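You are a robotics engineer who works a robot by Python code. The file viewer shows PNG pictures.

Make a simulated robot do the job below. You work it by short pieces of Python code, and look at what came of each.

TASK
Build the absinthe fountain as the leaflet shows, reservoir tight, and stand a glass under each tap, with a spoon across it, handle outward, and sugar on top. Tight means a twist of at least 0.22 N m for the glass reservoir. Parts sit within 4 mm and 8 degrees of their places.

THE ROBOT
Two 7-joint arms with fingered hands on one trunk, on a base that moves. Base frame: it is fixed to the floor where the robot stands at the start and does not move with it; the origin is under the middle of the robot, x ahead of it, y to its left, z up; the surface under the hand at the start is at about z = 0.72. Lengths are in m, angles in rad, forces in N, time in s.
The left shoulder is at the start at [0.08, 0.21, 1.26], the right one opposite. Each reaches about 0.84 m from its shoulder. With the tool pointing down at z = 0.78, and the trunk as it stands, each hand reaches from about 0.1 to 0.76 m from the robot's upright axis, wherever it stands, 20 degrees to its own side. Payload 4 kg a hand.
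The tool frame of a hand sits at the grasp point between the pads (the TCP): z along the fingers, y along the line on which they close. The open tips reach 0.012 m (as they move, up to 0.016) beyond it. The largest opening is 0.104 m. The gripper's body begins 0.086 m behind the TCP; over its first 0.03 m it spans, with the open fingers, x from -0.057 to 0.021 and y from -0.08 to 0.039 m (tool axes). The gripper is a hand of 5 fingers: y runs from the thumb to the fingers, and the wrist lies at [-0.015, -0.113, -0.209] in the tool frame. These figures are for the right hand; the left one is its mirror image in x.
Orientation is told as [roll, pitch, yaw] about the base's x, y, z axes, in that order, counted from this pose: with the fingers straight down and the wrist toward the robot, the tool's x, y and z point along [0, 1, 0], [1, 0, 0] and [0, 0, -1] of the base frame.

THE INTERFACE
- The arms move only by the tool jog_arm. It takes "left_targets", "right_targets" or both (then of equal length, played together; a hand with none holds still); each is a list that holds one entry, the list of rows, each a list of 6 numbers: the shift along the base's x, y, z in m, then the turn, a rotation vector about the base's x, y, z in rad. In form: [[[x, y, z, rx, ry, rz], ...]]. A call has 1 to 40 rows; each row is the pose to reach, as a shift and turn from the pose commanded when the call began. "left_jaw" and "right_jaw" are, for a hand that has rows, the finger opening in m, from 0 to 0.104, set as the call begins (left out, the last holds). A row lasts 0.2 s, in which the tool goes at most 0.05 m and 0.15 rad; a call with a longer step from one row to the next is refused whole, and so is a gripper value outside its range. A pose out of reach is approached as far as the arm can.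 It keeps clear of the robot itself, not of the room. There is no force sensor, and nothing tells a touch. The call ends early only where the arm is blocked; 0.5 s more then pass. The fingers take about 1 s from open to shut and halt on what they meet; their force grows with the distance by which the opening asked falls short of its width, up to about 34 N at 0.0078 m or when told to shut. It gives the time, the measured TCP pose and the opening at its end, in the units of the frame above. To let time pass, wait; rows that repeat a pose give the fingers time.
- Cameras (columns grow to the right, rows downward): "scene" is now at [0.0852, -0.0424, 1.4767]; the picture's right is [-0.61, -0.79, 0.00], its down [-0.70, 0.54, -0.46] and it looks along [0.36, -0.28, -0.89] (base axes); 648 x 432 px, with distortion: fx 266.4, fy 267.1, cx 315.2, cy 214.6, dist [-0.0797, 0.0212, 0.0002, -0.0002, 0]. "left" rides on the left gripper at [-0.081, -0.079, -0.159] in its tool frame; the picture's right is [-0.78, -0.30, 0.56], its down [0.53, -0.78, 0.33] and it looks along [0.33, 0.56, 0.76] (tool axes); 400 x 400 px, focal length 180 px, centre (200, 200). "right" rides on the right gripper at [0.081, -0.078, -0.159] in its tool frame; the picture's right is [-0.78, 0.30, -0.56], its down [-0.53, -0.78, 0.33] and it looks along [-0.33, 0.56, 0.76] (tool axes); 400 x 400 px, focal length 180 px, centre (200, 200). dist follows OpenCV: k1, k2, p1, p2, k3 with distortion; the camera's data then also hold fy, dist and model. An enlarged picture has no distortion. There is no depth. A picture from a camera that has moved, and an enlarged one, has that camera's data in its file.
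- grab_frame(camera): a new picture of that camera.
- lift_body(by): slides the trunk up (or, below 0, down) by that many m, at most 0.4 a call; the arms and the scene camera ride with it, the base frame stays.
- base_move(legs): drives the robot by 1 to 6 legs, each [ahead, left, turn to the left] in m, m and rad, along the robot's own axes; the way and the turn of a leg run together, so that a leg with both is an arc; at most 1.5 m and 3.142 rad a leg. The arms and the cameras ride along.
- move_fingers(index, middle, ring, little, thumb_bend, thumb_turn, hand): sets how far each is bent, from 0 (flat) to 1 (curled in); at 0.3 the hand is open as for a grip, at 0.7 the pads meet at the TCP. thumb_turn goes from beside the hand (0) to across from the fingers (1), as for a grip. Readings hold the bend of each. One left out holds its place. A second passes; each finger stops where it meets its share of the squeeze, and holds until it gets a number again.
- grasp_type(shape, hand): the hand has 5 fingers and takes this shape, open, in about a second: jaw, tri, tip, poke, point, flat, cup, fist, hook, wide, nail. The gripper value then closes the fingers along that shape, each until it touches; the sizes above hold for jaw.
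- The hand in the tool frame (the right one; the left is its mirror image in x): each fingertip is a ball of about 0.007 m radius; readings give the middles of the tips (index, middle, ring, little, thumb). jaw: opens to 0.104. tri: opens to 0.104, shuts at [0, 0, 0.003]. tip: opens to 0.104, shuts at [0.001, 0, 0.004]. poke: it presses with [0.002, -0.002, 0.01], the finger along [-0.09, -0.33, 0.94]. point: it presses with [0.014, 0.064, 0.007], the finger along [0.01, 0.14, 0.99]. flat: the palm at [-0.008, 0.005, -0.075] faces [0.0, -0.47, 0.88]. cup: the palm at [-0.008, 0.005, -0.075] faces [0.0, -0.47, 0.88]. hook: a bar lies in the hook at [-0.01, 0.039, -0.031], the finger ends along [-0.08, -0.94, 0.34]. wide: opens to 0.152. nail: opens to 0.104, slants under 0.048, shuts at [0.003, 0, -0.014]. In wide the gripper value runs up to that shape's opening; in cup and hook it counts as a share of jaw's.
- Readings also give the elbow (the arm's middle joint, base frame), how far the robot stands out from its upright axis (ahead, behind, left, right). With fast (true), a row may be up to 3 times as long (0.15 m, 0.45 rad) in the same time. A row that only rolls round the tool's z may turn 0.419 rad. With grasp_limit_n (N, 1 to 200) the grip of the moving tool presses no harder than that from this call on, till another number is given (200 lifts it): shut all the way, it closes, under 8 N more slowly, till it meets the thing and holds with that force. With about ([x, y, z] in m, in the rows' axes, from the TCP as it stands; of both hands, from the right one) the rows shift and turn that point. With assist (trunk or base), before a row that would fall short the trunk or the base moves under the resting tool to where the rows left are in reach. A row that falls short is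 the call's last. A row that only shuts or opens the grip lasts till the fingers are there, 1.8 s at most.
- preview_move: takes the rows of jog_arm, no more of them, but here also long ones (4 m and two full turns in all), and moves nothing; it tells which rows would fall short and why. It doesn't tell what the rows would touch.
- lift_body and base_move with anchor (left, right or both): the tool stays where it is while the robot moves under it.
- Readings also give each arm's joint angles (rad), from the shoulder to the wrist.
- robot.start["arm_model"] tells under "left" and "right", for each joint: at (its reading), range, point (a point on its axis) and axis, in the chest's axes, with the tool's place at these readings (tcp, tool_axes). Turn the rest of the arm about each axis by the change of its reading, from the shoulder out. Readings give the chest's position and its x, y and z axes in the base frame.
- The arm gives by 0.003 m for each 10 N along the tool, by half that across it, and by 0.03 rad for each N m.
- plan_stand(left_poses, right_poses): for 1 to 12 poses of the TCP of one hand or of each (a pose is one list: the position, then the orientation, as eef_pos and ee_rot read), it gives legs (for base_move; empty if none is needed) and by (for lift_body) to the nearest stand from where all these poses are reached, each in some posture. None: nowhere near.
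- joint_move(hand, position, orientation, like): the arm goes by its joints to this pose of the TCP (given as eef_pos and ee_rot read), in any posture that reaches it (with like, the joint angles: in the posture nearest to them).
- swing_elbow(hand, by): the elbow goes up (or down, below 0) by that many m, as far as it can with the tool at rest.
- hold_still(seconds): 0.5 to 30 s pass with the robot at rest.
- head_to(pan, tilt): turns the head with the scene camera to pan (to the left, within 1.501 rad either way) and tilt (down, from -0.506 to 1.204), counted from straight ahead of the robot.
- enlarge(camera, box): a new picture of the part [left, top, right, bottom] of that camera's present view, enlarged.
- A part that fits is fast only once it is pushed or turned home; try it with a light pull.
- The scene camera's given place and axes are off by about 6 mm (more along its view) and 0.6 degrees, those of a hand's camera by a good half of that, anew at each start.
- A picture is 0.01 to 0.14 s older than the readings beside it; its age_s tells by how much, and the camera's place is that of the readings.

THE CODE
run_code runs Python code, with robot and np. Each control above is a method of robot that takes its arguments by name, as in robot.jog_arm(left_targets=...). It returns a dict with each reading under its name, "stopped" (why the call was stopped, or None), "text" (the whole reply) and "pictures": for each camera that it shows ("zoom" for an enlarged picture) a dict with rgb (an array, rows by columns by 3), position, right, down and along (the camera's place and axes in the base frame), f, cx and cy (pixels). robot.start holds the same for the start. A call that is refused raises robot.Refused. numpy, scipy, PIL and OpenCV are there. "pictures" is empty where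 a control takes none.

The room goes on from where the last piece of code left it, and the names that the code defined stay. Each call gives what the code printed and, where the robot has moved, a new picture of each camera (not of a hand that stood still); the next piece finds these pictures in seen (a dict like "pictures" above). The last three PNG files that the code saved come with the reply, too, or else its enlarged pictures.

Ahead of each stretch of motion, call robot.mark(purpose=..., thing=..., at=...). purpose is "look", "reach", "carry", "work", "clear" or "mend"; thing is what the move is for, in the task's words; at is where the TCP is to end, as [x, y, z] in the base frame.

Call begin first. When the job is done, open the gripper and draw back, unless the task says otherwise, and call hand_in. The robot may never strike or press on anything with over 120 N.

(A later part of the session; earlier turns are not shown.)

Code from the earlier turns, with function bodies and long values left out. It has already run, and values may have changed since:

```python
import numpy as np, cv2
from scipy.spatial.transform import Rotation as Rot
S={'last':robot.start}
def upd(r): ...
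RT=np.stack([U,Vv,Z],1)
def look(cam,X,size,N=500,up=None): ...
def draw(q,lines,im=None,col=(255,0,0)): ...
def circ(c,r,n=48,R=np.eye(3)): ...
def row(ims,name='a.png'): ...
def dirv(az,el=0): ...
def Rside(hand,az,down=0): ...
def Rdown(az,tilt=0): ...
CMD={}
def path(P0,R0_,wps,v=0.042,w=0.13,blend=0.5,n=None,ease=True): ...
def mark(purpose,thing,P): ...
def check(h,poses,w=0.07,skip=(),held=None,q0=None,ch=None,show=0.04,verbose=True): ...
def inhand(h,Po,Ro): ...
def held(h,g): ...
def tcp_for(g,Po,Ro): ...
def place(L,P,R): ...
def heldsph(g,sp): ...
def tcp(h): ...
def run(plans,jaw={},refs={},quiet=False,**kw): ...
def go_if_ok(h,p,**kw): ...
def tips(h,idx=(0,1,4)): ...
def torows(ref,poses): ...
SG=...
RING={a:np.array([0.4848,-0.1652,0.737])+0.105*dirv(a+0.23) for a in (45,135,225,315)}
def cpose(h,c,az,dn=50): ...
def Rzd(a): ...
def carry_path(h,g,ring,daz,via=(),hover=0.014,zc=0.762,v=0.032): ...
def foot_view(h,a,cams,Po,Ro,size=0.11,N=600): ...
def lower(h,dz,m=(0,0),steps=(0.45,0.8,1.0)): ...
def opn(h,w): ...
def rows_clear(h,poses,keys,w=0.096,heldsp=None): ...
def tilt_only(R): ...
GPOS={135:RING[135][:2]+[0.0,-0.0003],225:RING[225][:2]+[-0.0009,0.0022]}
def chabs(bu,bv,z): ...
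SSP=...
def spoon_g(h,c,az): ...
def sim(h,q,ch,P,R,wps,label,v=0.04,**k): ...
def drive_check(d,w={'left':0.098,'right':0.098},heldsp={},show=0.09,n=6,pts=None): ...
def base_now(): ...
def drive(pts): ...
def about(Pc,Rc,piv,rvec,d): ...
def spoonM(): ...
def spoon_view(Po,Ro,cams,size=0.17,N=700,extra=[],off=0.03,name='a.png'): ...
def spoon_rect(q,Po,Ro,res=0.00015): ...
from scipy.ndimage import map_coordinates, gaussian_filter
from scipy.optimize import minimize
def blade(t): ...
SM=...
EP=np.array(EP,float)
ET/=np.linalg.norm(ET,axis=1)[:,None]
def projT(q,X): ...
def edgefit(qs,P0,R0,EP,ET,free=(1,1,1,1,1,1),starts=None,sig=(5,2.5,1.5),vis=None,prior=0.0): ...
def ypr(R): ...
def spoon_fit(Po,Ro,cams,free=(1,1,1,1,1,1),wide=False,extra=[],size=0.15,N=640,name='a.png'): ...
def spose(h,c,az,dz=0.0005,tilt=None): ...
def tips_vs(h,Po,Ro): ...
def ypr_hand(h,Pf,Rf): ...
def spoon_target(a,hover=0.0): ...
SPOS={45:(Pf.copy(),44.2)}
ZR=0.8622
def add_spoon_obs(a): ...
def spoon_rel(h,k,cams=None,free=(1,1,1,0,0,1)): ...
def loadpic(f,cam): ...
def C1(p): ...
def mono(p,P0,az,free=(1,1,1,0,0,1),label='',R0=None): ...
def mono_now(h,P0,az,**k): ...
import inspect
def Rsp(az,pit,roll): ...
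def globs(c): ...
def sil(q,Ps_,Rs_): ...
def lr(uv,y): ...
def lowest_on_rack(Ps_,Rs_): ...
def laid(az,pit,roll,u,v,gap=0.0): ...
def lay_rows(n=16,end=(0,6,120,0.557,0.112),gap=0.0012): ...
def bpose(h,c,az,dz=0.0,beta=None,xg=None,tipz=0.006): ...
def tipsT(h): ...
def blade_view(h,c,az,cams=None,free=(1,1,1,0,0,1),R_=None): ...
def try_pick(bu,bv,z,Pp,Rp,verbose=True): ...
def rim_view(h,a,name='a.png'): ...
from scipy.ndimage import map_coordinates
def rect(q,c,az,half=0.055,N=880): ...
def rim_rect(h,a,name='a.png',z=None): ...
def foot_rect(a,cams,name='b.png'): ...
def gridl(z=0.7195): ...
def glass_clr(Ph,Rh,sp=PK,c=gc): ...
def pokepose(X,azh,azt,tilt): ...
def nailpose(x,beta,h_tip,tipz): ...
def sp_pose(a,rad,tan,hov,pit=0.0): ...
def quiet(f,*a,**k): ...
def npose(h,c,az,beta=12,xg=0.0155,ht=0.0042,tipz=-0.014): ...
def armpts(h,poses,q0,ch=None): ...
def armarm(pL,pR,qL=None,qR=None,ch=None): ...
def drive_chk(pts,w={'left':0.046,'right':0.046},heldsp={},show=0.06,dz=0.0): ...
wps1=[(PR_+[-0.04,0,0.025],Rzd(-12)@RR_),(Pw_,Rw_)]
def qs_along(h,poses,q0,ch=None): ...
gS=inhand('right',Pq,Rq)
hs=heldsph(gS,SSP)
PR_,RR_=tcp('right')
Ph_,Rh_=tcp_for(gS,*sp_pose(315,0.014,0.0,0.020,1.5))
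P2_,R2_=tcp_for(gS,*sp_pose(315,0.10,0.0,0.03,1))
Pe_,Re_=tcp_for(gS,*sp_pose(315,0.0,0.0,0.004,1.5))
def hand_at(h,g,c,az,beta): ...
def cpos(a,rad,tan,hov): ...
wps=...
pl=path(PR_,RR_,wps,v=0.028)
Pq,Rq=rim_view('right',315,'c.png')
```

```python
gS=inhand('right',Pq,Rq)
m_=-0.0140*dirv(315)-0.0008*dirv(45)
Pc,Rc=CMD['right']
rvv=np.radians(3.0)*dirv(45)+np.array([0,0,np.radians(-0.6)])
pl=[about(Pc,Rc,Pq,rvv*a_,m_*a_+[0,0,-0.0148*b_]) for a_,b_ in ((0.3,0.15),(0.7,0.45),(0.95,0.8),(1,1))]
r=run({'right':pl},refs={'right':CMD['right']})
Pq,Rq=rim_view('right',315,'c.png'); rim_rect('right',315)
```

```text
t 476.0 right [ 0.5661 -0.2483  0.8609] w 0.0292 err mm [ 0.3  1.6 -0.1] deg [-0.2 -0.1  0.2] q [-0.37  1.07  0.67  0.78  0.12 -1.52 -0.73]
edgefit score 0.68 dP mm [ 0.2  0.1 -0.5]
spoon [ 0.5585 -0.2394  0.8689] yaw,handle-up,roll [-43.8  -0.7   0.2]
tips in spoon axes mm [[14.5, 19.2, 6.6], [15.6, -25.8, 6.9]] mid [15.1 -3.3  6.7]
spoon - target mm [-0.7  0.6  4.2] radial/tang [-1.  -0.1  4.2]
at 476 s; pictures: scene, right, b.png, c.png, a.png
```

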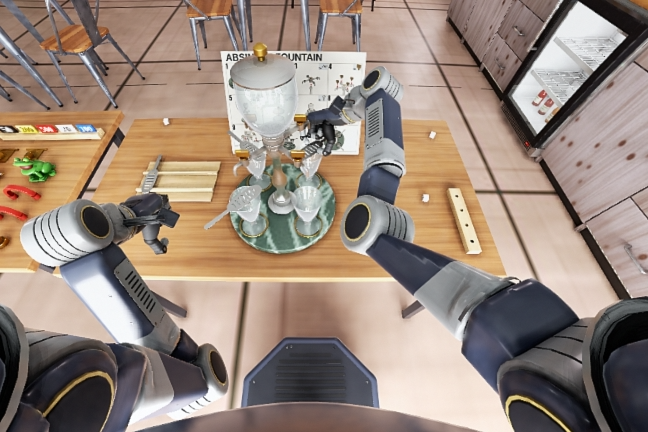

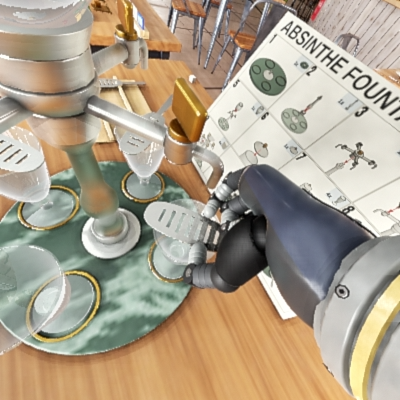

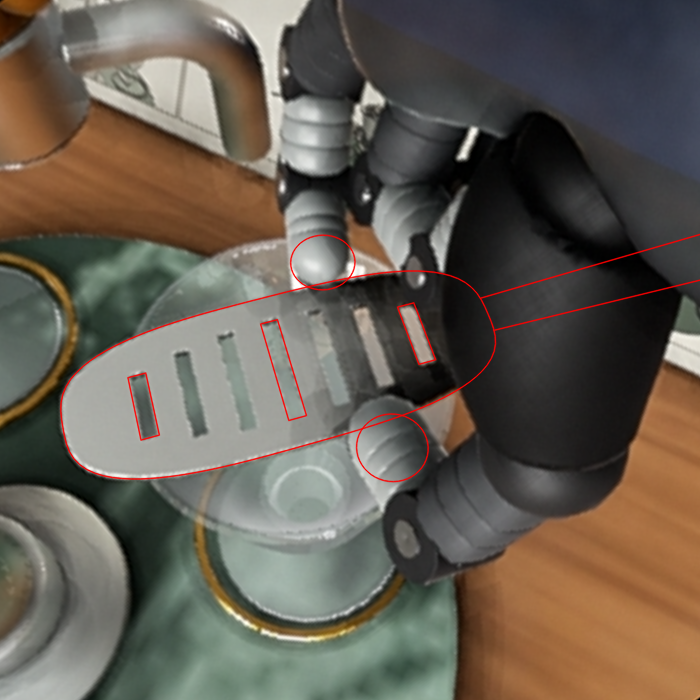

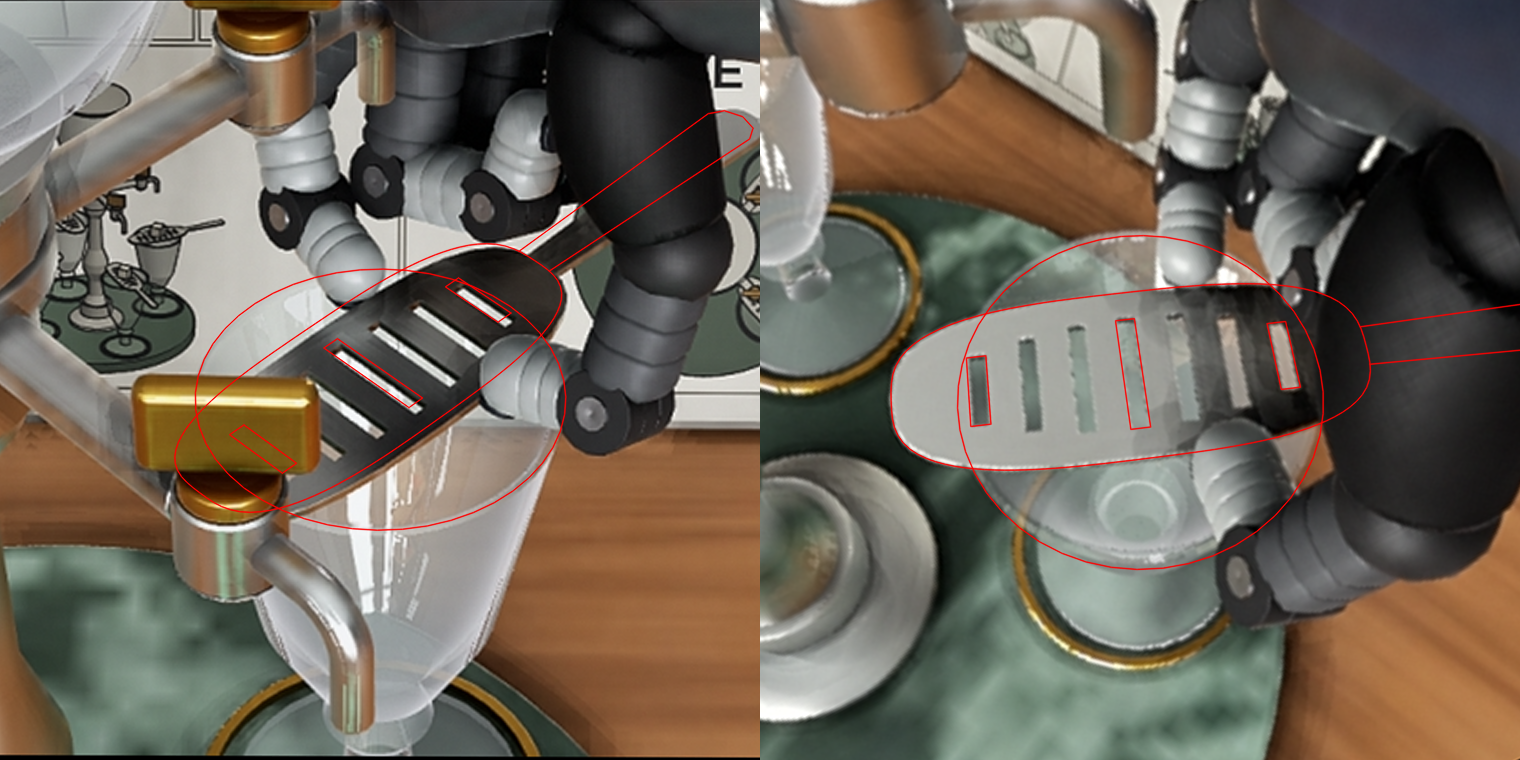

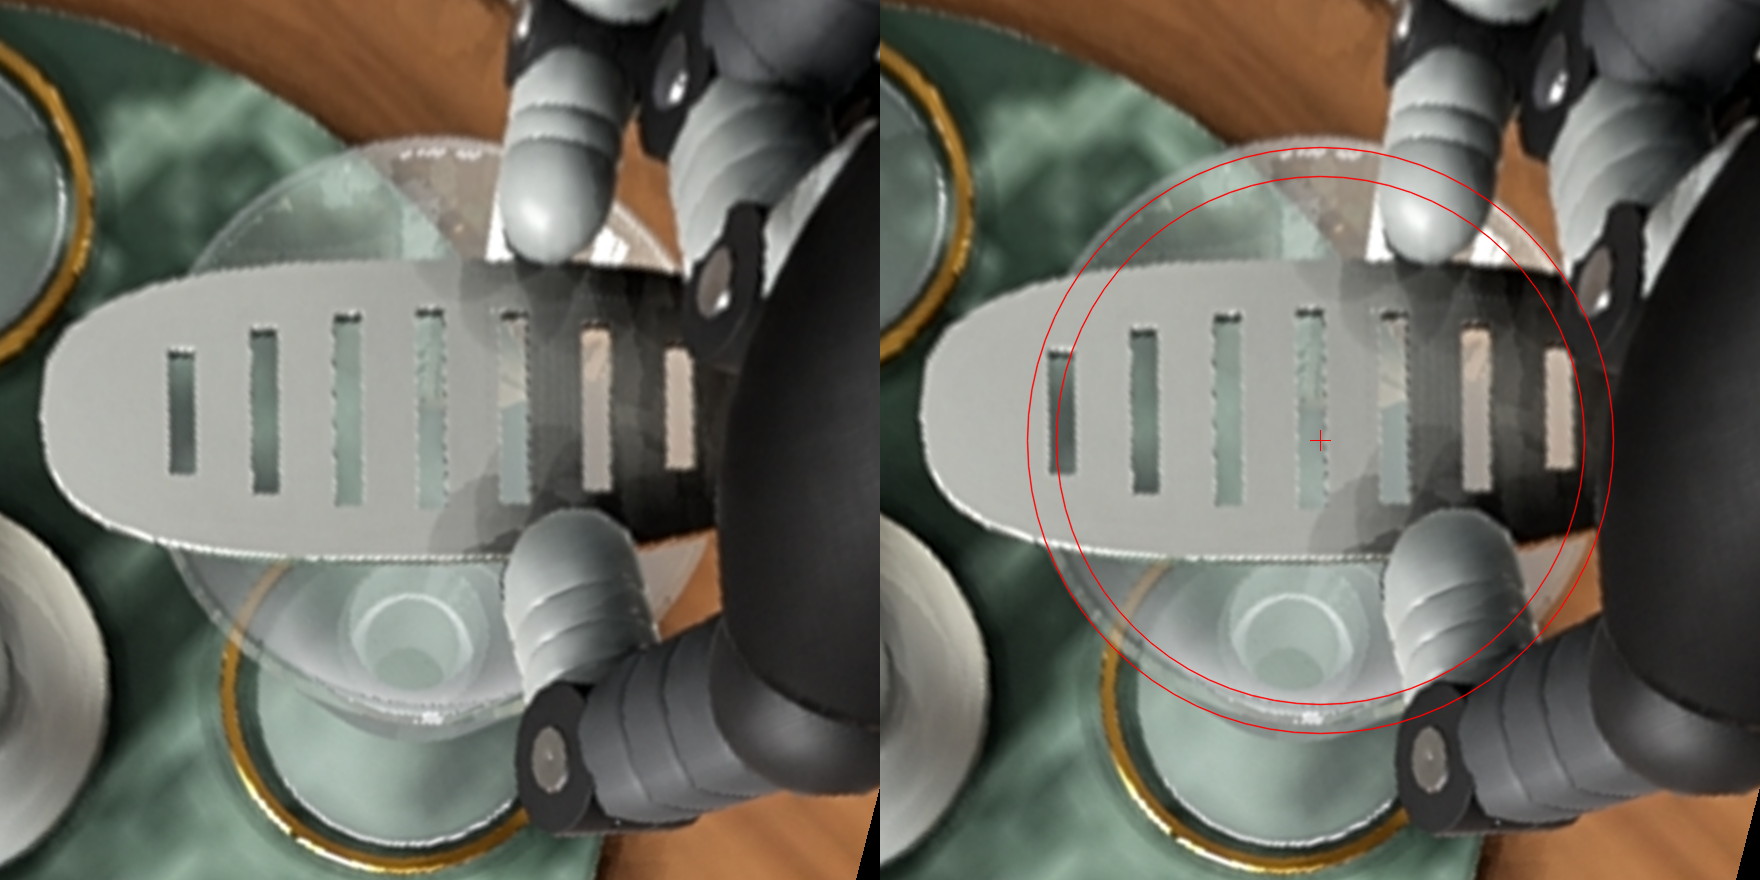

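```python
mark('clear','spoon',CMD['right'][0]+[0,0,0.03])
r=opn('right',0.043); print(np.array(r['right_fingertips'])[[0,4]])
Pq,Rq=blade_view('right',cpos(315,-0.001,0,0),315,free=(1,1,0,0,0,1)); print(np.round(Rzd(315).T@(Pq-spoon_target(315)[0])*1e3,1))
rim_rect('right',315)
```

```text
t 477.3 right [ 0.5661 -0.2482  0.8611] w 0.0427 err mm [0.3 1.6 0.2] deg [-0.2 -0.1  0.2] q [-0.37  1.07  0.67  0.78  0.12 -1.52 -0.73]
[[ 0.0014  0.0293 -0.0132]
 [ 0.0009 -0.0299 -0.0148]]
edgefit score 0.67 dP mm [-0.4 -0.3  0. ]
spoon [ 0.5581 -0.2395  0.8647] yaw,handle-up,roll [-43.7   0.    0. ]
tips in spoon axes mm [[15.6, 28.5, 9.2], [15.8, -30.7, 10.6]] mid [15.7 -1.1  9.9]
[-1.1 -0.5  0. ]
at 477 s; pictures: scene, right, b.png, a.png
```

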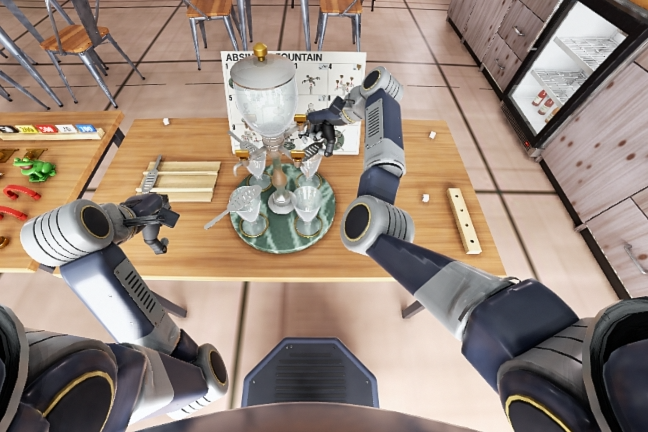

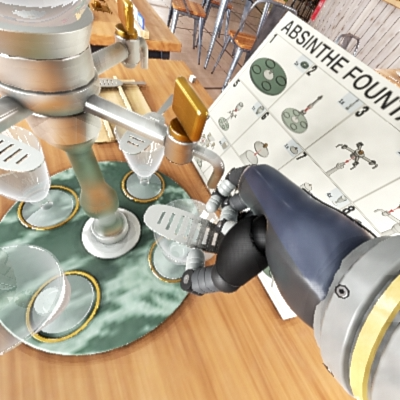

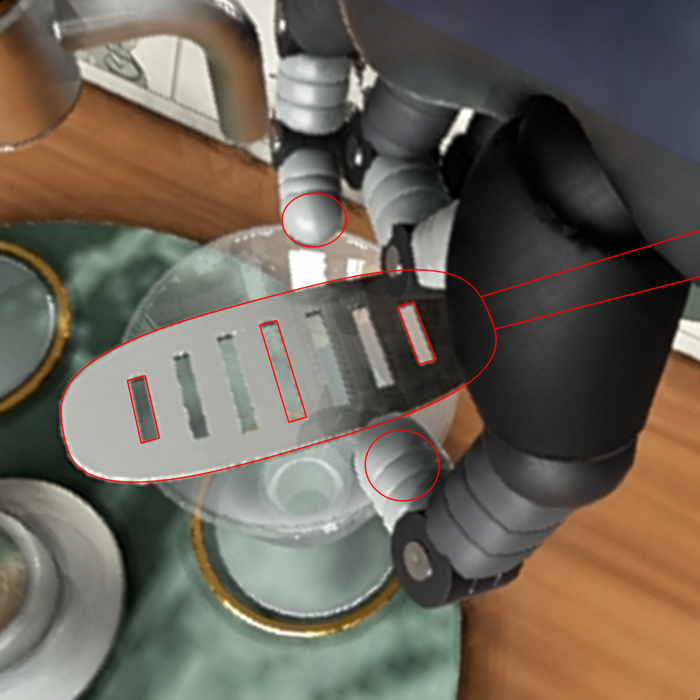

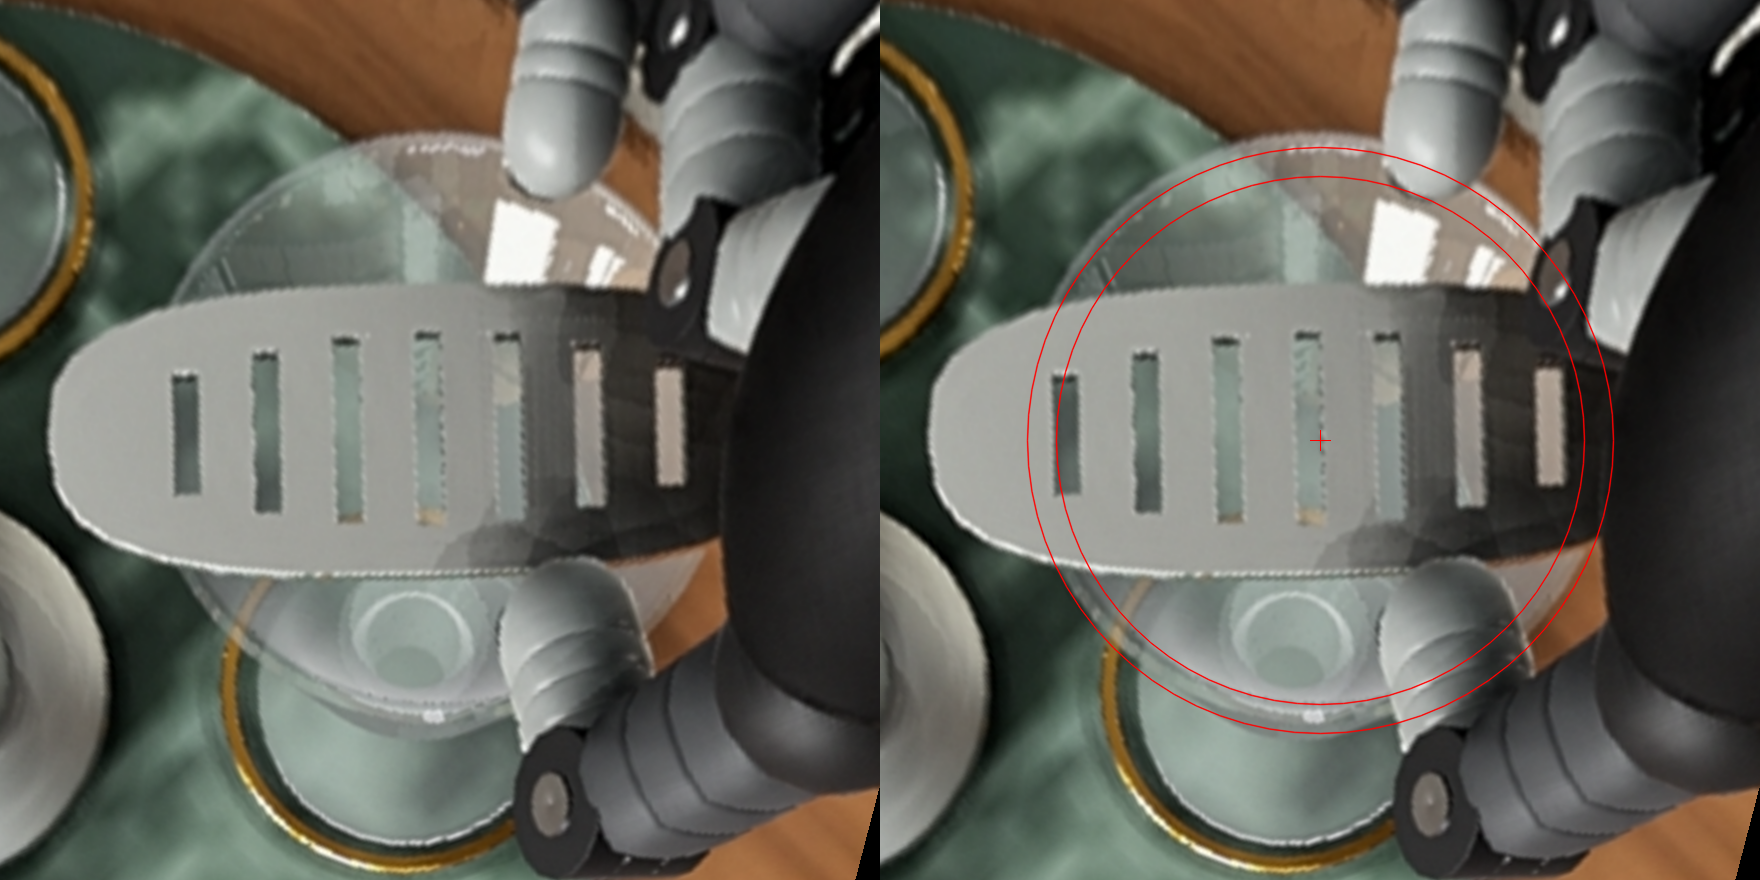

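```python
SPOS[315]=(np.array([0.5588,-0.2410,0.8647]),316.3); add_spoon_obs(315)
print(SG); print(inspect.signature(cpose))
def cubepose(h,c,az,dn=55,ht=0.0115,pit=0.0,tipz=0.004):
    """c = cube centre (16 mm); fingertip centres ht above its base; pit>0 leans the wrist back toward the thumb side"""
    R_=Rside(h,az,dn); y=R_[:,1]
    if pit: R_=Rot.from_rotvec(np.radians(pit)*np.cross(y,[0,0,1])).as_matrix()@R_
    return np.array(c)+[0,0,ht-0.008]-R_@np.array([0,0,tipz]),R_
PL_,RL_=tcp('left'); qL_=np.array(S['last']['left_joint angles']); bB=base_now()[0]
c4=np.array([0.8536,0.2988,0.7275])
for bu,bv,z in ((0.11,0.11,1.15),(0.11,0.11,1.10),(0.09,0.13,1.10),(0.09,0.13,1.06)):
    for pit in (0,7):
        Pp_,Rp_=cubepose('left',c4,-79,pit=pit); d_=np.r_[np.array([bu,bv])-bB,z-1.15]
        sim('left',qL_,chabs(bu,bv,z),PL_+d_,RL_,[(Pp_+[-0.02,0.01,0.05],Rp_),(Pp_,Rp_)],'c4 %s pit %d'%((bu,bv,z),pit),w=0.035,skip=('c4',),show=0.02)
```

```text
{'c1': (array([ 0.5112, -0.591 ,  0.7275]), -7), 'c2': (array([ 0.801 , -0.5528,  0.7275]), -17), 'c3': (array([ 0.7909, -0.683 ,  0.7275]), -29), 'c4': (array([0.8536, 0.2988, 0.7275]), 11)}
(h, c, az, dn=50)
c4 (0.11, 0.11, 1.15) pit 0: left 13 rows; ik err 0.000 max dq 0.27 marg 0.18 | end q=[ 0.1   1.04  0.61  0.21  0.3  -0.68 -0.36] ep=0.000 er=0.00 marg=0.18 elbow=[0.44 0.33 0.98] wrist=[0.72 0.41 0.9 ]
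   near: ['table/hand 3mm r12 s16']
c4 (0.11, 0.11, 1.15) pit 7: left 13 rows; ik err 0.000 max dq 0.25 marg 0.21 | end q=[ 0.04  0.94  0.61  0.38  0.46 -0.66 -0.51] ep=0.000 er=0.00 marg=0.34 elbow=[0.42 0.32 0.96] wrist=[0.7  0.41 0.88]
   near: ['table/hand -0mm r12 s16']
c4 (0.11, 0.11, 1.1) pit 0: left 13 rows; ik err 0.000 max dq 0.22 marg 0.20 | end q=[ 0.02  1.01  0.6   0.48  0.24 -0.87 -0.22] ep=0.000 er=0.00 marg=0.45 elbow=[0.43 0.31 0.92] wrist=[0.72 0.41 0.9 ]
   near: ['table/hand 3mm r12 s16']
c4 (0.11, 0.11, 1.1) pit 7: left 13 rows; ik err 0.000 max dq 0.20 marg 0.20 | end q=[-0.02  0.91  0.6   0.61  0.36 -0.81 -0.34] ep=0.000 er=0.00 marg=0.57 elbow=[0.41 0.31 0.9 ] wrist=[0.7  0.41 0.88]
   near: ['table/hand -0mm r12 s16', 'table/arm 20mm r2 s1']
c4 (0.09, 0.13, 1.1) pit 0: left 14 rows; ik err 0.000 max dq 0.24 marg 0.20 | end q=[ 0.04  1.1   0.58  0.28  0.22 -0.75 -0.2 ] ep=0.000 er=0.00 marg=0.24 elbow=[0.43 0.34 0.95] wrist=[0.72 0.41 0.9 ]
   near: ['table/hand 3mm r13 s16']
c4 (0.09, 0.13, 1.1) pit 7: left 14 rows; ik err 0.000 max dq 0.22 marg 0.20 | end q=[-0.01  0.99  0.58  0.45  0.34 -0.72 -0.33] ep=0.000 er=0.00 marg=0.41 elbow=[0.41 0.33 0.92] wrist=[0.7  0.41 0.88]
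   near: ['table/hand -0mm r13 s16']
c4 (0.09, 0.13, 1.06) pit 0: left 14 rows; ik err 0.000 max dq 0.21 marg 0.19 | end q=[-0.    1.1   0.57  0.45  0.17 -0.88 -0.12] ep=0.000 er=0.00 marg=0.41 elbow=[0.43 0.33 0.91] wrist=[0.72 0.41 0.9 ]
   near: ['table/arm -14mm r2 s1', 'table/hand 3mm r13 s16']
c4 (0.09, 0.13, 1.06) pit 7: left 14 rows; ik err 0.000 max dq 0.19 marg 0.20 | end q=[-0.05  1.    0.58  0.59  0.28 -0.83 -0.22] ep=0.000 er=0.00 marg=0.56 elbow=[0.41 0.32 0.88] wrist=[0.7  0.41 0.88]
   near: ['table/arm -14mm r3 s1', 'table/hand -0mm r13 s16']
at 477 s; pictures: none, as the robot has not moved
```

```python
Pc,Rc=CMD['right']; qR_=np.array(S['last']['right_joint angles'])
tuckP=np.r_[bB+[0.285,0.02],0.83]; tuckR=Rdown(50)
wr=[(Pc+0.008*dirv(315)+[0,0,0.011],None),(Pc+0.05*dirv(300)+[0,0,0.035],None),(np.array([0.53,-0.385,0.89]),Rzd(-8)@Rc),(np.array([0.33,-0.39,0.85]),Rdown(30)),(tuckP,tuckR)]
pR=[(Pc+0.002*dirv(315)+[0,0,0.003],Rc)]+path(Pc,Rc,wr,v=0.036,w=0.12)
print(len(pR),[np.round(Rzd(315).T@(p_[0]-Pc)*1e3).astype(int).tolist() for p_ in pR[:7]])
check('right',pR,w=0.06,show=0.045,skip=('G315','Sb315')); Q=qs_along('right',pR,qR_); print(Q[:,5].round(2),Q[-1].round(2))
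print(armarm([tcp('left')],pR))
for bb_ in ((-0.06,0.0),(-0.06,0.06),(0.0,0.08),(0.06,0.1),(0.11,0.11),(0.08,0.145),(0.05,0.18)):
    print(bb_,end=' '); check('right',[(tuckP+np.r_[np.array(bb_)-bB,0],tuckR)],w=0.06,q0=Q[-1,:7],ch=chabs(*bb_,1.15),show=0.07)
print(robot.preview_move(right_targets=[torows(CMD['right'],pR)])['text'][:200])
```

```text
19 [[2, 0, 3], [5, 0, 7], [26, -7, 21], [46, -26, 31], [57, -57, 33], [64, -92, 31], [60, -124, 27]]
right 19 rows; ik err 0.000 max dq 0.20 marg 0.13 | end q=[-1.21 -0.06  0.44  2.23  0.09 -1.53 -0.07] ep=0.000 er=0.00 marg=0.33 elbow=[-0.   -0.49  0.85] wrist=[ 0.17 -0.32  1.04]
   near: ['Sh315/hand 11mm r0 s14', 'arm315/hand 18mm r0 s20', 'spout315/hand 20mm r0 s20', 'key315/hand 44mm r0 s20']
[-1.52 -1.52 -1.54 -1.6  -1.68 -1.75 -1.82 -1.86 -1.88 -1.87 -1.84 -1.78 -1.7  -1.65 -1.6  -1.57 -1.55 -1.53 -1.53] [-1.21 -0.06  0.44  2.23  0.09 -1.53 -0.07  0.33]
[224, 225, 235, 245, 250, 255, 257, 257, 237, 223, 222, 241, 240, 222, 200, 171, 143, 122, 115]
(-0.06, 0.0) right 1 rows; ik err 0.000 max dq 0.01 marg 0.33 | end q=[-1.2  -0.07  0.45  2.24  0.1  -1.53 -0.08] ep=0.000 er=0.00 marg=0.33 elbow=[-0.   -0.24  0.85] wrist=[ 0.16 -0.08  1.04]
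   near: ['Sh135/hand 58mm r0 s14']
(-0.06, 0.06) right 1 rows; ik err 0.000 max dq 0.01 marg 0.33 | end q=[-1.2  -0.07  0.45  2.24  0.1  -1.53 -0.08] ep=0.000 er=0.00 marg=0.33 elbow=[-0.   -0.18  0.85] wrist=[ 0.16 -0.02  1.04]
   near: []
(0.0, 0.08) right 1 rows; ik err 0.000 max dq 0.01 marg 0.33 | end q=[-1.2  -0.07  0.45  2.24  0.1  -1.53 -0.08] ep=0.000 er=0.00 marg=0.33 elbow=[ 0.06 -0.16  0.85] wrist=[0.22 0.   1.04]
   near: []
(0.06, 0.1) right 1 rows; ik err 0.000 max dq 0.01 marg 0.33 | end q=[-1.2  -0.07  0.45  2.24  0.1  -1.53 -0.08] ep=0.000 er=0.00 marg=0.33 elbow=[ 0.12 -0.14  0.85] wrist=[0.28 0.02 1.04]
   near: []
(0.11, 0.11) right 1 rows; ik err 0.000 max dq 0.01 marg 0.33 | end q=[-1.2  -0.07  0.45  2.24  0.1  -1.53 -0.08] ep=0.000 er=0.00 marg=0.33 elbow=[ 0.17 -0.13  0.85] wrist=[0.33 0.03 1.04]
   near: ['Sh135/arm 63mm r0 s4']
(0.08, 0.145) right 1 rows; ik err 0.000 max dq 0.01 marg 0.33 | end q=[-1.2  -0.07  0.45  2.24  0.1  -1.53 -0.08] ep=0.000 er=0.00 marg=0.33 elbow=[ 0.14 -0.1   0.85] wrist=[0.3  0.07 1.04]
   near: []
(0.05, 0.18) right 1 rows; ik err 0.000 max dq 0.01 marg 0.33 | end q=[-1.2  -0.07  0.45  2.24  0.1  -1.53 -0.08] ep=0.000 er=0.00 marg=0.33 elbow=[ 0.11 -0.06  0.85] wrist=[0.27 0.1  1.04]
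   near: []
every row is in reach
right fingertips at the last pose, as now bent (base frame): [[0.14, -0.283, 0.843], [0.114, -0.306, 0.878], [0.117, -0.322, 0.887], [0.123, -0.333, 0.894], [0.086, -0.308, 0.845
at 477 s; pictures: scene
```

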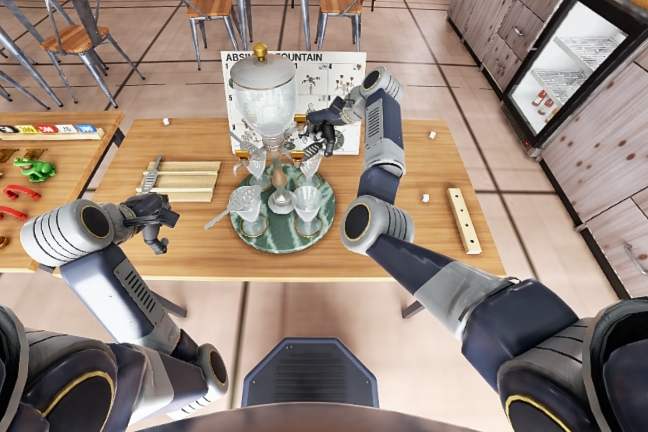

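```python
mark('clear','spoon',tuckP)
r=run({'right':pR},jaw={'right':0.047},refs={'right':CMD['right']})
ims=[]
for a in (45,135,315):
    c=np.r_[RING[a][:2],ZR+0.0025]; q=look('scene',c+0.02*dirv(a),0.18,620); ims.append(draw(q,place(SM,c,Rzd(a+0.23))))
row(ims,'a.png')
drive_chk([(-0.06,0.04),(0.11,0.11)],show=0.08)
```

```text
t 481.7 right [ 0.227  -0.221   0.8299] w 0.0465 err mm [ 0.2  2.3 -0.1] deg [-0.  -0.2  0. ] q [-1.17 -0.05  0.39  2.23  0.06 -1.54 -0.06]
left [('table/arm', (73, [0.11, 0.11]))]
right [('Sh135/hand', (56, [-0.06, -0.05])), ('Sh135/arm', (62, [0.11, 0.11]))]
at 482 s; pictures: scene, right, a.png
```

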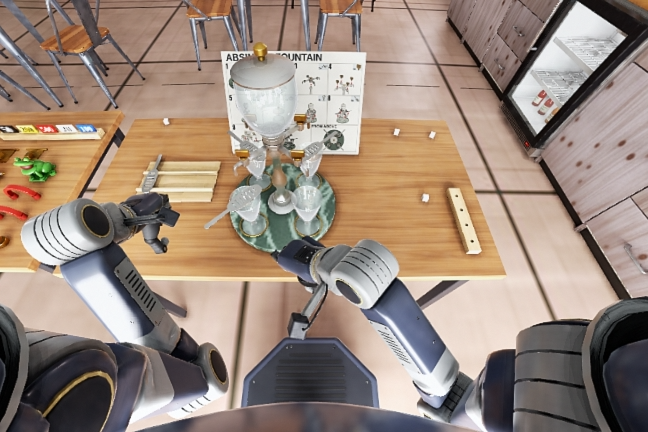

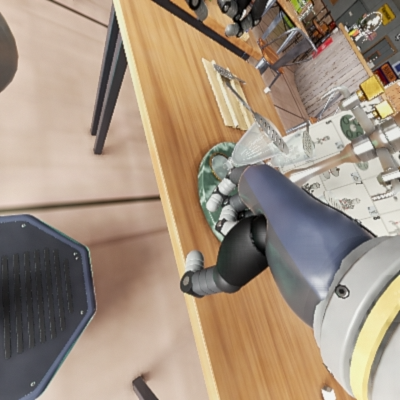

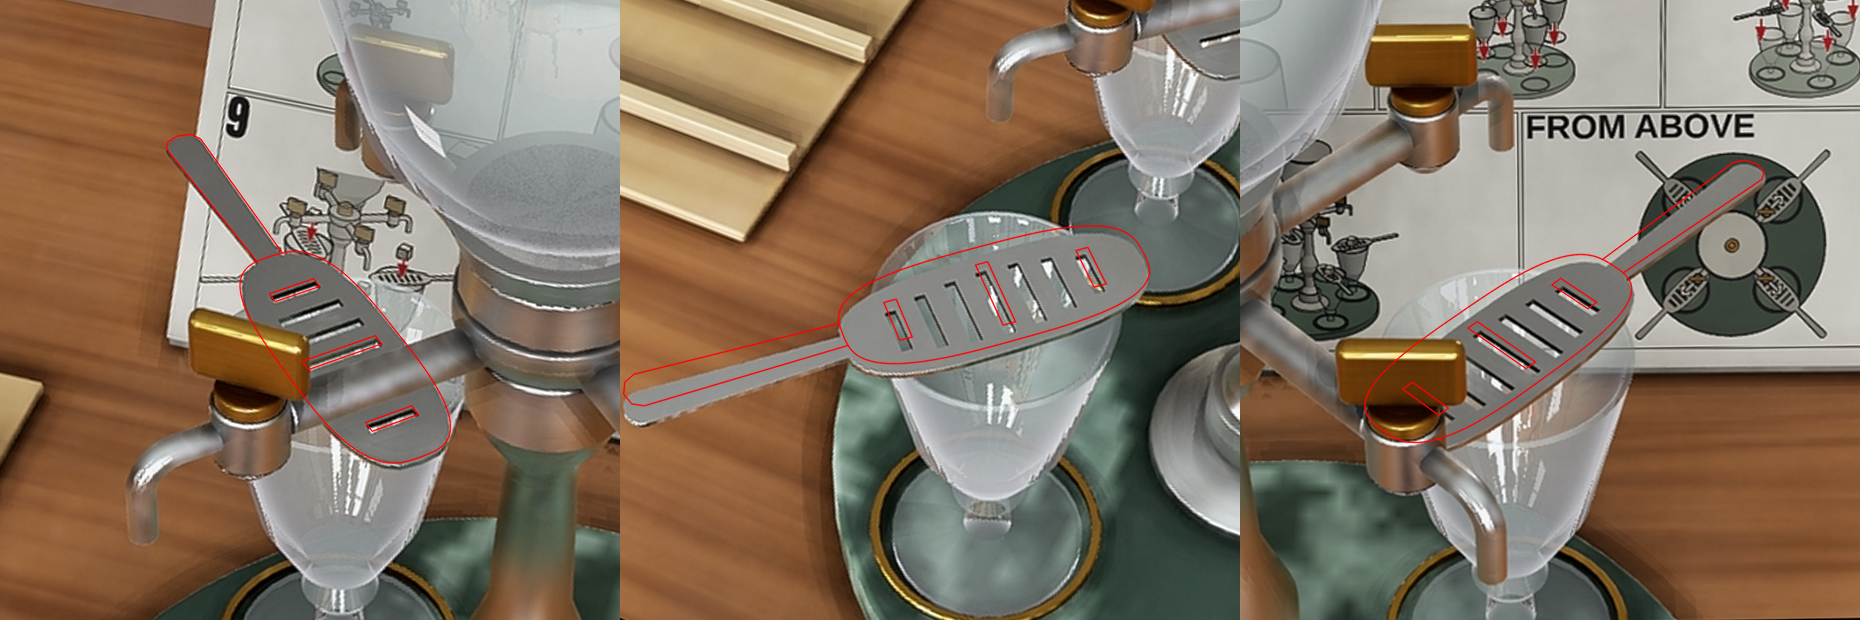

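```python
print({a:(np.round(Rzd(a)[:2,:2].T@(GPOS[a]-RING[a][:2])*1e3,1)) for a in RING})
def circ_pts(r,n=90):
    t=np.linspace(0,2*np.pi,n,endpoint=False); return np.c_[r*np.cos(t),r*np.sin(t),0*t],np.c_[-np.sin(t),np.cos(t),0*t]
def goldfit(q,c0,z=0.7368,r=0.0372):
    im=q['rgb'].astype(float); gold=np.clip((im[...,0]-im[...,2])/(im.sum(2)+30)*6-0.4,0,1.2)*(im[...,0]>im[...,1]*1.03)
    Pc_,_=circ_pts(r,180); best=np.array(c0[:2],float)
    for s in (4,2):
        G_=gaussian_filter(gold,s)
        def f(x):
            uv=projT(q,Pc_+np.r_[best+x*1e-3,z]); return -map_coordinates(G_,[uv[:,1],uv[:,0]],order=1).mean()
        o=minimize(f,[0,0],method='Nelder-Mead',options=dict(xatol=0.02,initial_simplex=[[0,0],[1,0],[0,1]])); best=best+o.x*1e-3
    return best,-o.fun
def ring_offsets(cam,angles=(45,135,225,315),name='a.png'):
    ims=[];out={}
    for a in angles:
        q=look(cam,RING[a],0.11,480); c,sc=goldfit(q,RING[a]); out[a]=c
        print(a,'ring off u,v mm',np.round((c-RING[a][:2])*1e3,1),'score %.2f'%sc); ims.append(draw(q,[circ(np.r_[c,0.7368],0.0372)]))
    row(ims,name); return out
RO=ring_offsets('scene')
for a in (45,135,315):
    c=np.r_[RING[a][:2],ZR+0.0025]; q=look('scene',c+0.015*dirv(a),0.17,700)
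    P_,R_=edgefit([q],c,Rzd(a),EP,ET,(1,1,0,0,0,1)); print(a,'spoon off u,v',np.round((P_-c)[:2]*1e3,1),'vs ring',np.round((P_[:2]-RO[a])*1e3,1),ypr(R_)[0])
```

```text
{45: array([ 0.1, -0.5]), 135: array([-0.2,  0.2]), 225: array([-0.9, -2.2]), 315: array([ 1. , -1.4])}
45 ring off u,v mm [0.5 0.7] score 0.77
135 ring off u,v mm [0.3 0.2] score 0.92
225 ring off u,v mm [ 0.6 -0.1] score 0.87
315 ring off u,v mm [-0.  -0.3] score 0.72
edgefit score 0.57 dP mm [-1.1 -0.2  0. ]
45 spoon off u,v [-1.1 -0.2] vs ring [-1.5 -0.9] 44.4
edgefit score 0.54 dP mm [-3.7 -2.1  0. ]
135 spoon off u,v [-3.7 -2.1] vs ring [-4.  -2.3] 137.0
edgefit score 0.49 dP mm [-2.8 -3.1  0. ]
315 spoon off u,v [-2.8 -3.1] vs ring [-2.8 -2.8] -42.2
at 482 s; pictures: a.png
```

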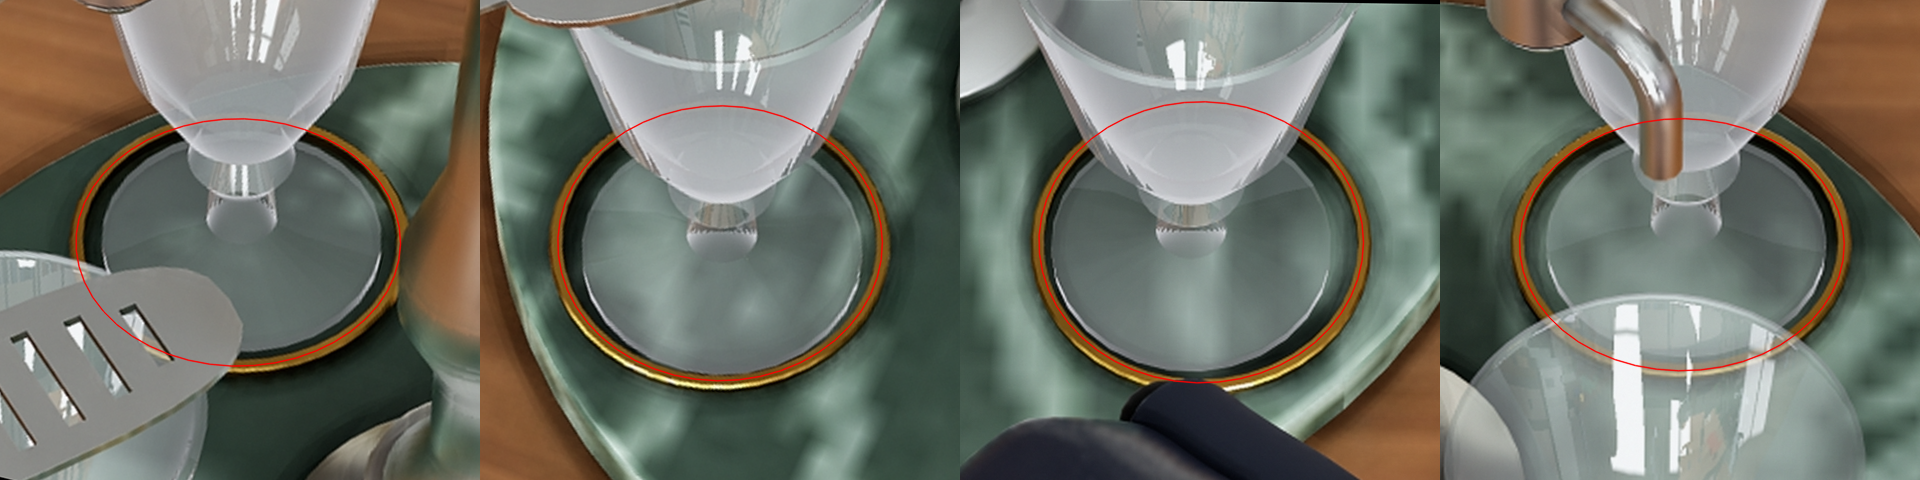

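```python
mark('reach','sugar',cubepose('left',c4,-79)[0])
r=upd(robot.grasp_type(shape='tip',hand='left'))
r=drive([(-0.06,0.04),(0.11,0.11)])
def cubeM(s=0.016):
    h=s/2; V_=np.array([[x,y,z] for x in(-h,h) for y in(-h,h) for z in(-h,h)]); return [np.array([V_[i],V_[j]]) for i in range(8) for j in range(i+1,8) if np.isclose(np.linalg.norm(V_[i]-V_[j]),s)]
CM=cubeM()
row([draw(look(cm,c4,0.06,600),place(CM,c4,Rzd(11))) for cm in ('scene','left')],'a.png')
```

```text
t 486.5 stopped: None
  left [0.484  0.4019 0.8792] w 0.0968 tip q [-0.119, 0.131, 0.602, 2.323, 0.124, -1.813, -0.253] elbow [0.22 0.3  0.85]
  right [0.4011 0.1279 0.8296] w 0.0465 nail q [-1.169, -0.049, 0.391, 2.227, 0.068, -1.536, -0.066] elbow [ 0.17 -0.13  0.85]
base (array([0.1166, 0.1012]), -0.0030000000000000027)
at 491 s; pictures: scene, right, left, a.png
```

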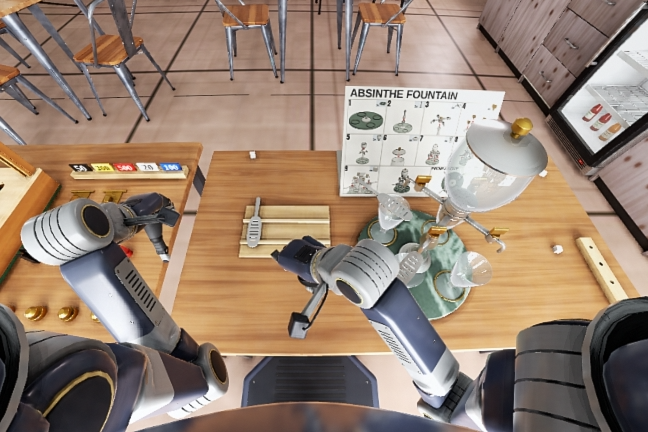

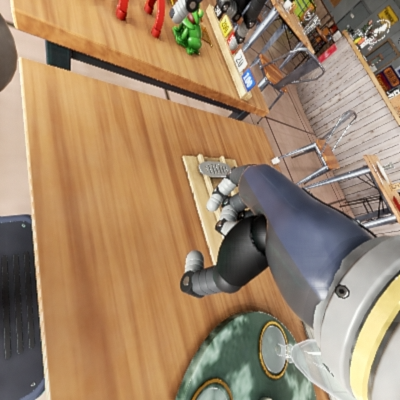

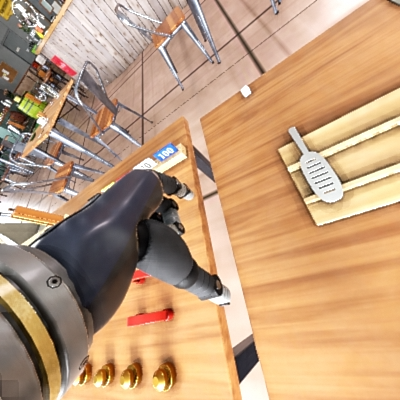

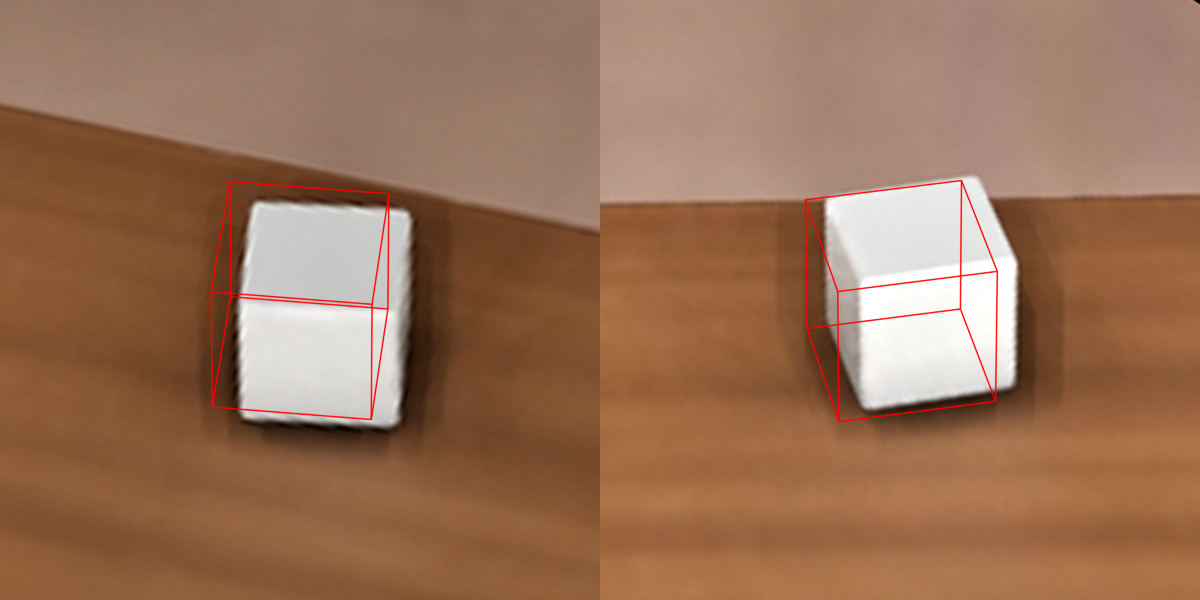

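```python
CE=[];CTn=[];CN=[]
for ax in range(3):
    o1,o2=[(1,2),(0,2),(0,1)][ax]
    for s1 in(-1,1):
        for s2 in(-1,1):
            for t in np.linspace(-0.0062,0.0062,9):
                p=np.zeros(3); p[ax]=t; p[o1]=s1*0.0079; p[o2]=s2*0.0079; CE.append(p); CTn.append(np.eye(3)[ax]); CN.append([np.eye(3)[o1]*s1,np.eye(3)[o2]*s2])
CE=np.array(CE);CTn=np.array(CTn);CN=np.array(CN)
def camT(q): return RT.T@q['position'] if np.allclose(RT.T@np.array([0.5968,-0.0608,0]),[0.5679,0.1936,0],atol=2e-3) else RT@q['position']
def cube_fit(c0,R_,cams,free=(1,1,0,0,0,1),size=0.06,N=600,extra=[],name='b.png',starts=None):
    qs_=[look(cm,c0,size,N) for cm in cams]; vis=[]
    for q in qs_:
        d=R_.T@(camT(q)-c0); d/=np.linalg.norm(d); f=(CN@d)>0.04; vis.append(np.where(f.sum(1)==1,1.0,np.where(f.sum(1)==2,0.5,0.0))*2)
    P_,Rr=edgefit(qs_,np.array(c0,float),R_,CE,CTn,free,starts,sig=(12,6,3),vis=vis)
    print('cube',P_.round(4),ypr(Rr)); row([draw(q,place(CM,P_,Rr)+extra) for q in qs_],name); return P_,Rr
Pk,Rk=cube_fit(c4+[0,-0.0025,0],Rzd(11),('scene','left'))
azc=ypr(Rk)[0]
Pp_,Rp_=cubepose('left',Pk,azc-90,dn=56,pit=2)
PL_,RL_=tcp('left')
pl=path(PL_,RL_,[(Pp_+[-0.03,0.012,0.06],Rp_),(Pp_-0.004*Rp_[:,2]+[0,0,0.016],Rp_)],v=0.042,w=0.13)
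check('left',pl,w=0.04,skip=('c4',),show=0.04); print(armarm(pl,[tcp('right')]))
check('left',pl+[(Pp_,Rp_)],w=0.04,skip=('c4',),show=0.0)
```

```text
edgefit score 0.89 dP mm [-0.   0.2  0. ]
cube [0.8536 0.2965 0.7275] [12.1  0.   0. ]
left 12 rows; ik err 0.000 max dq 0.25 marg 0.21 | end q=[ 0.02  0.94  0.6   0.49  0.29 -0.79 -0.29] ep=0.000 er=0.00 marg=0.45 elbow=[0.43 0.31 0.96] wrist=[0.71 0.4  0.91]
   near: ['table/hand 21mm r11 s16']
[112, 108, 104, 99, 95, 93, 82, 71, 68, 74, 87, 93]
left 13 rows; ik err 0.000 max dq 0.25 marg 0.21 | end q=[ 0.05  0.96  0.61  0.39  0.31 -0.72 -0.34] ep=0.000 er=0.00 marg=0.35 elbow=[0.43 0.31 0.96] wrist=[0.71 0.4  0.9 ]
   near: []
at 497 s; pictures: b.png
```

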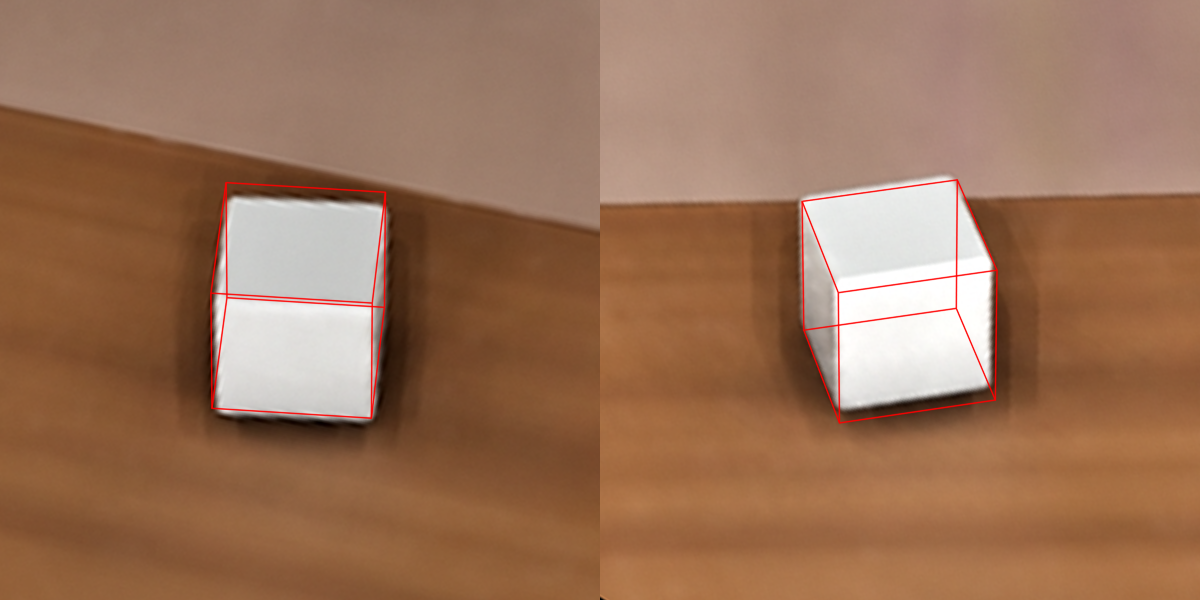

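```python
mark('reach','sugar',Pp_)
r=run({'left':pl},jaw={'left':0.036}); print(np.array(r['left_fingertips'])[[0,4]])
def cube_tips(h,Pk,Rk):
    t_=tipsT(h)[[0,4]]-Pk; Ph,Rh=tcp(h); y=Rh[:,1].copy(); y[2]=0; y/=np.linalg.norm(y); f=np.cross(y,[0,0,1])*np.sign(np.cross(y,[0,0,1])@Rh[:,2])
    o=np.c_[t_@f,t_@y,t_[:,2]]; print('tips rel cube (fwd,y,up) mm',np.round(o*1e3,1).tolist(),'mid',np.round(o.mean(0)*1e3,1)); return o.mean(0),f,y
Pk2,Rk2=cube_fit(Pk,Rk,('left',),size=0.08,N=700,extra=tips('left',(0,4)),name='a.png'); o_,f_v,y_v=cube_tips('left',Pk2,Rk2)
Pk3,Rk3=cube_fit(Pk,Rk,('scene','left'),free=(1,1,1,0,0,1),size=0.08,N=700,extra=tips('left',(0,4))); cube_tips('left',Pk3,Rk3)
```

```text
t 501.3 left [0.8531 0.3002 0.7528] w 0.0359 err mm [ 0.7 -0.7 -0.8] deg [ 0.1  0.  -0.3] q [ 0.03  0.94  0.58  0.5   0.3  -0.79 -0.29]
[[-0.0005  0.0251  0.0044]
 [ 0.0001 -0.0262  0.0032]]
edgefit score 1.11 dP mm [-0.2 -0.1  0. ]
cube [0.8534 0.2964 0.7275] [13.  0.  0.]
tips rel cube (fwd,y,up) mm [[-0.9, 25.7, 22.8], [-2.1, -25.6, 21.7]] mid [-1.5  0.1 22.3]
edgefit score 1.01 dP mm [ 0.7 -0.1 -2. ]
cube [0.8543 0.2964 0.7255] [12.8  0.   0. ]
tips rel cube (fwd,y,up) mm [[-1.1, 24.9, 24.8], [-2.2, -26.4, 23.7]] mid [-1.7 -0.8 24.3]
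at 501 s; pictures: scene, left, a.png, b.png
```

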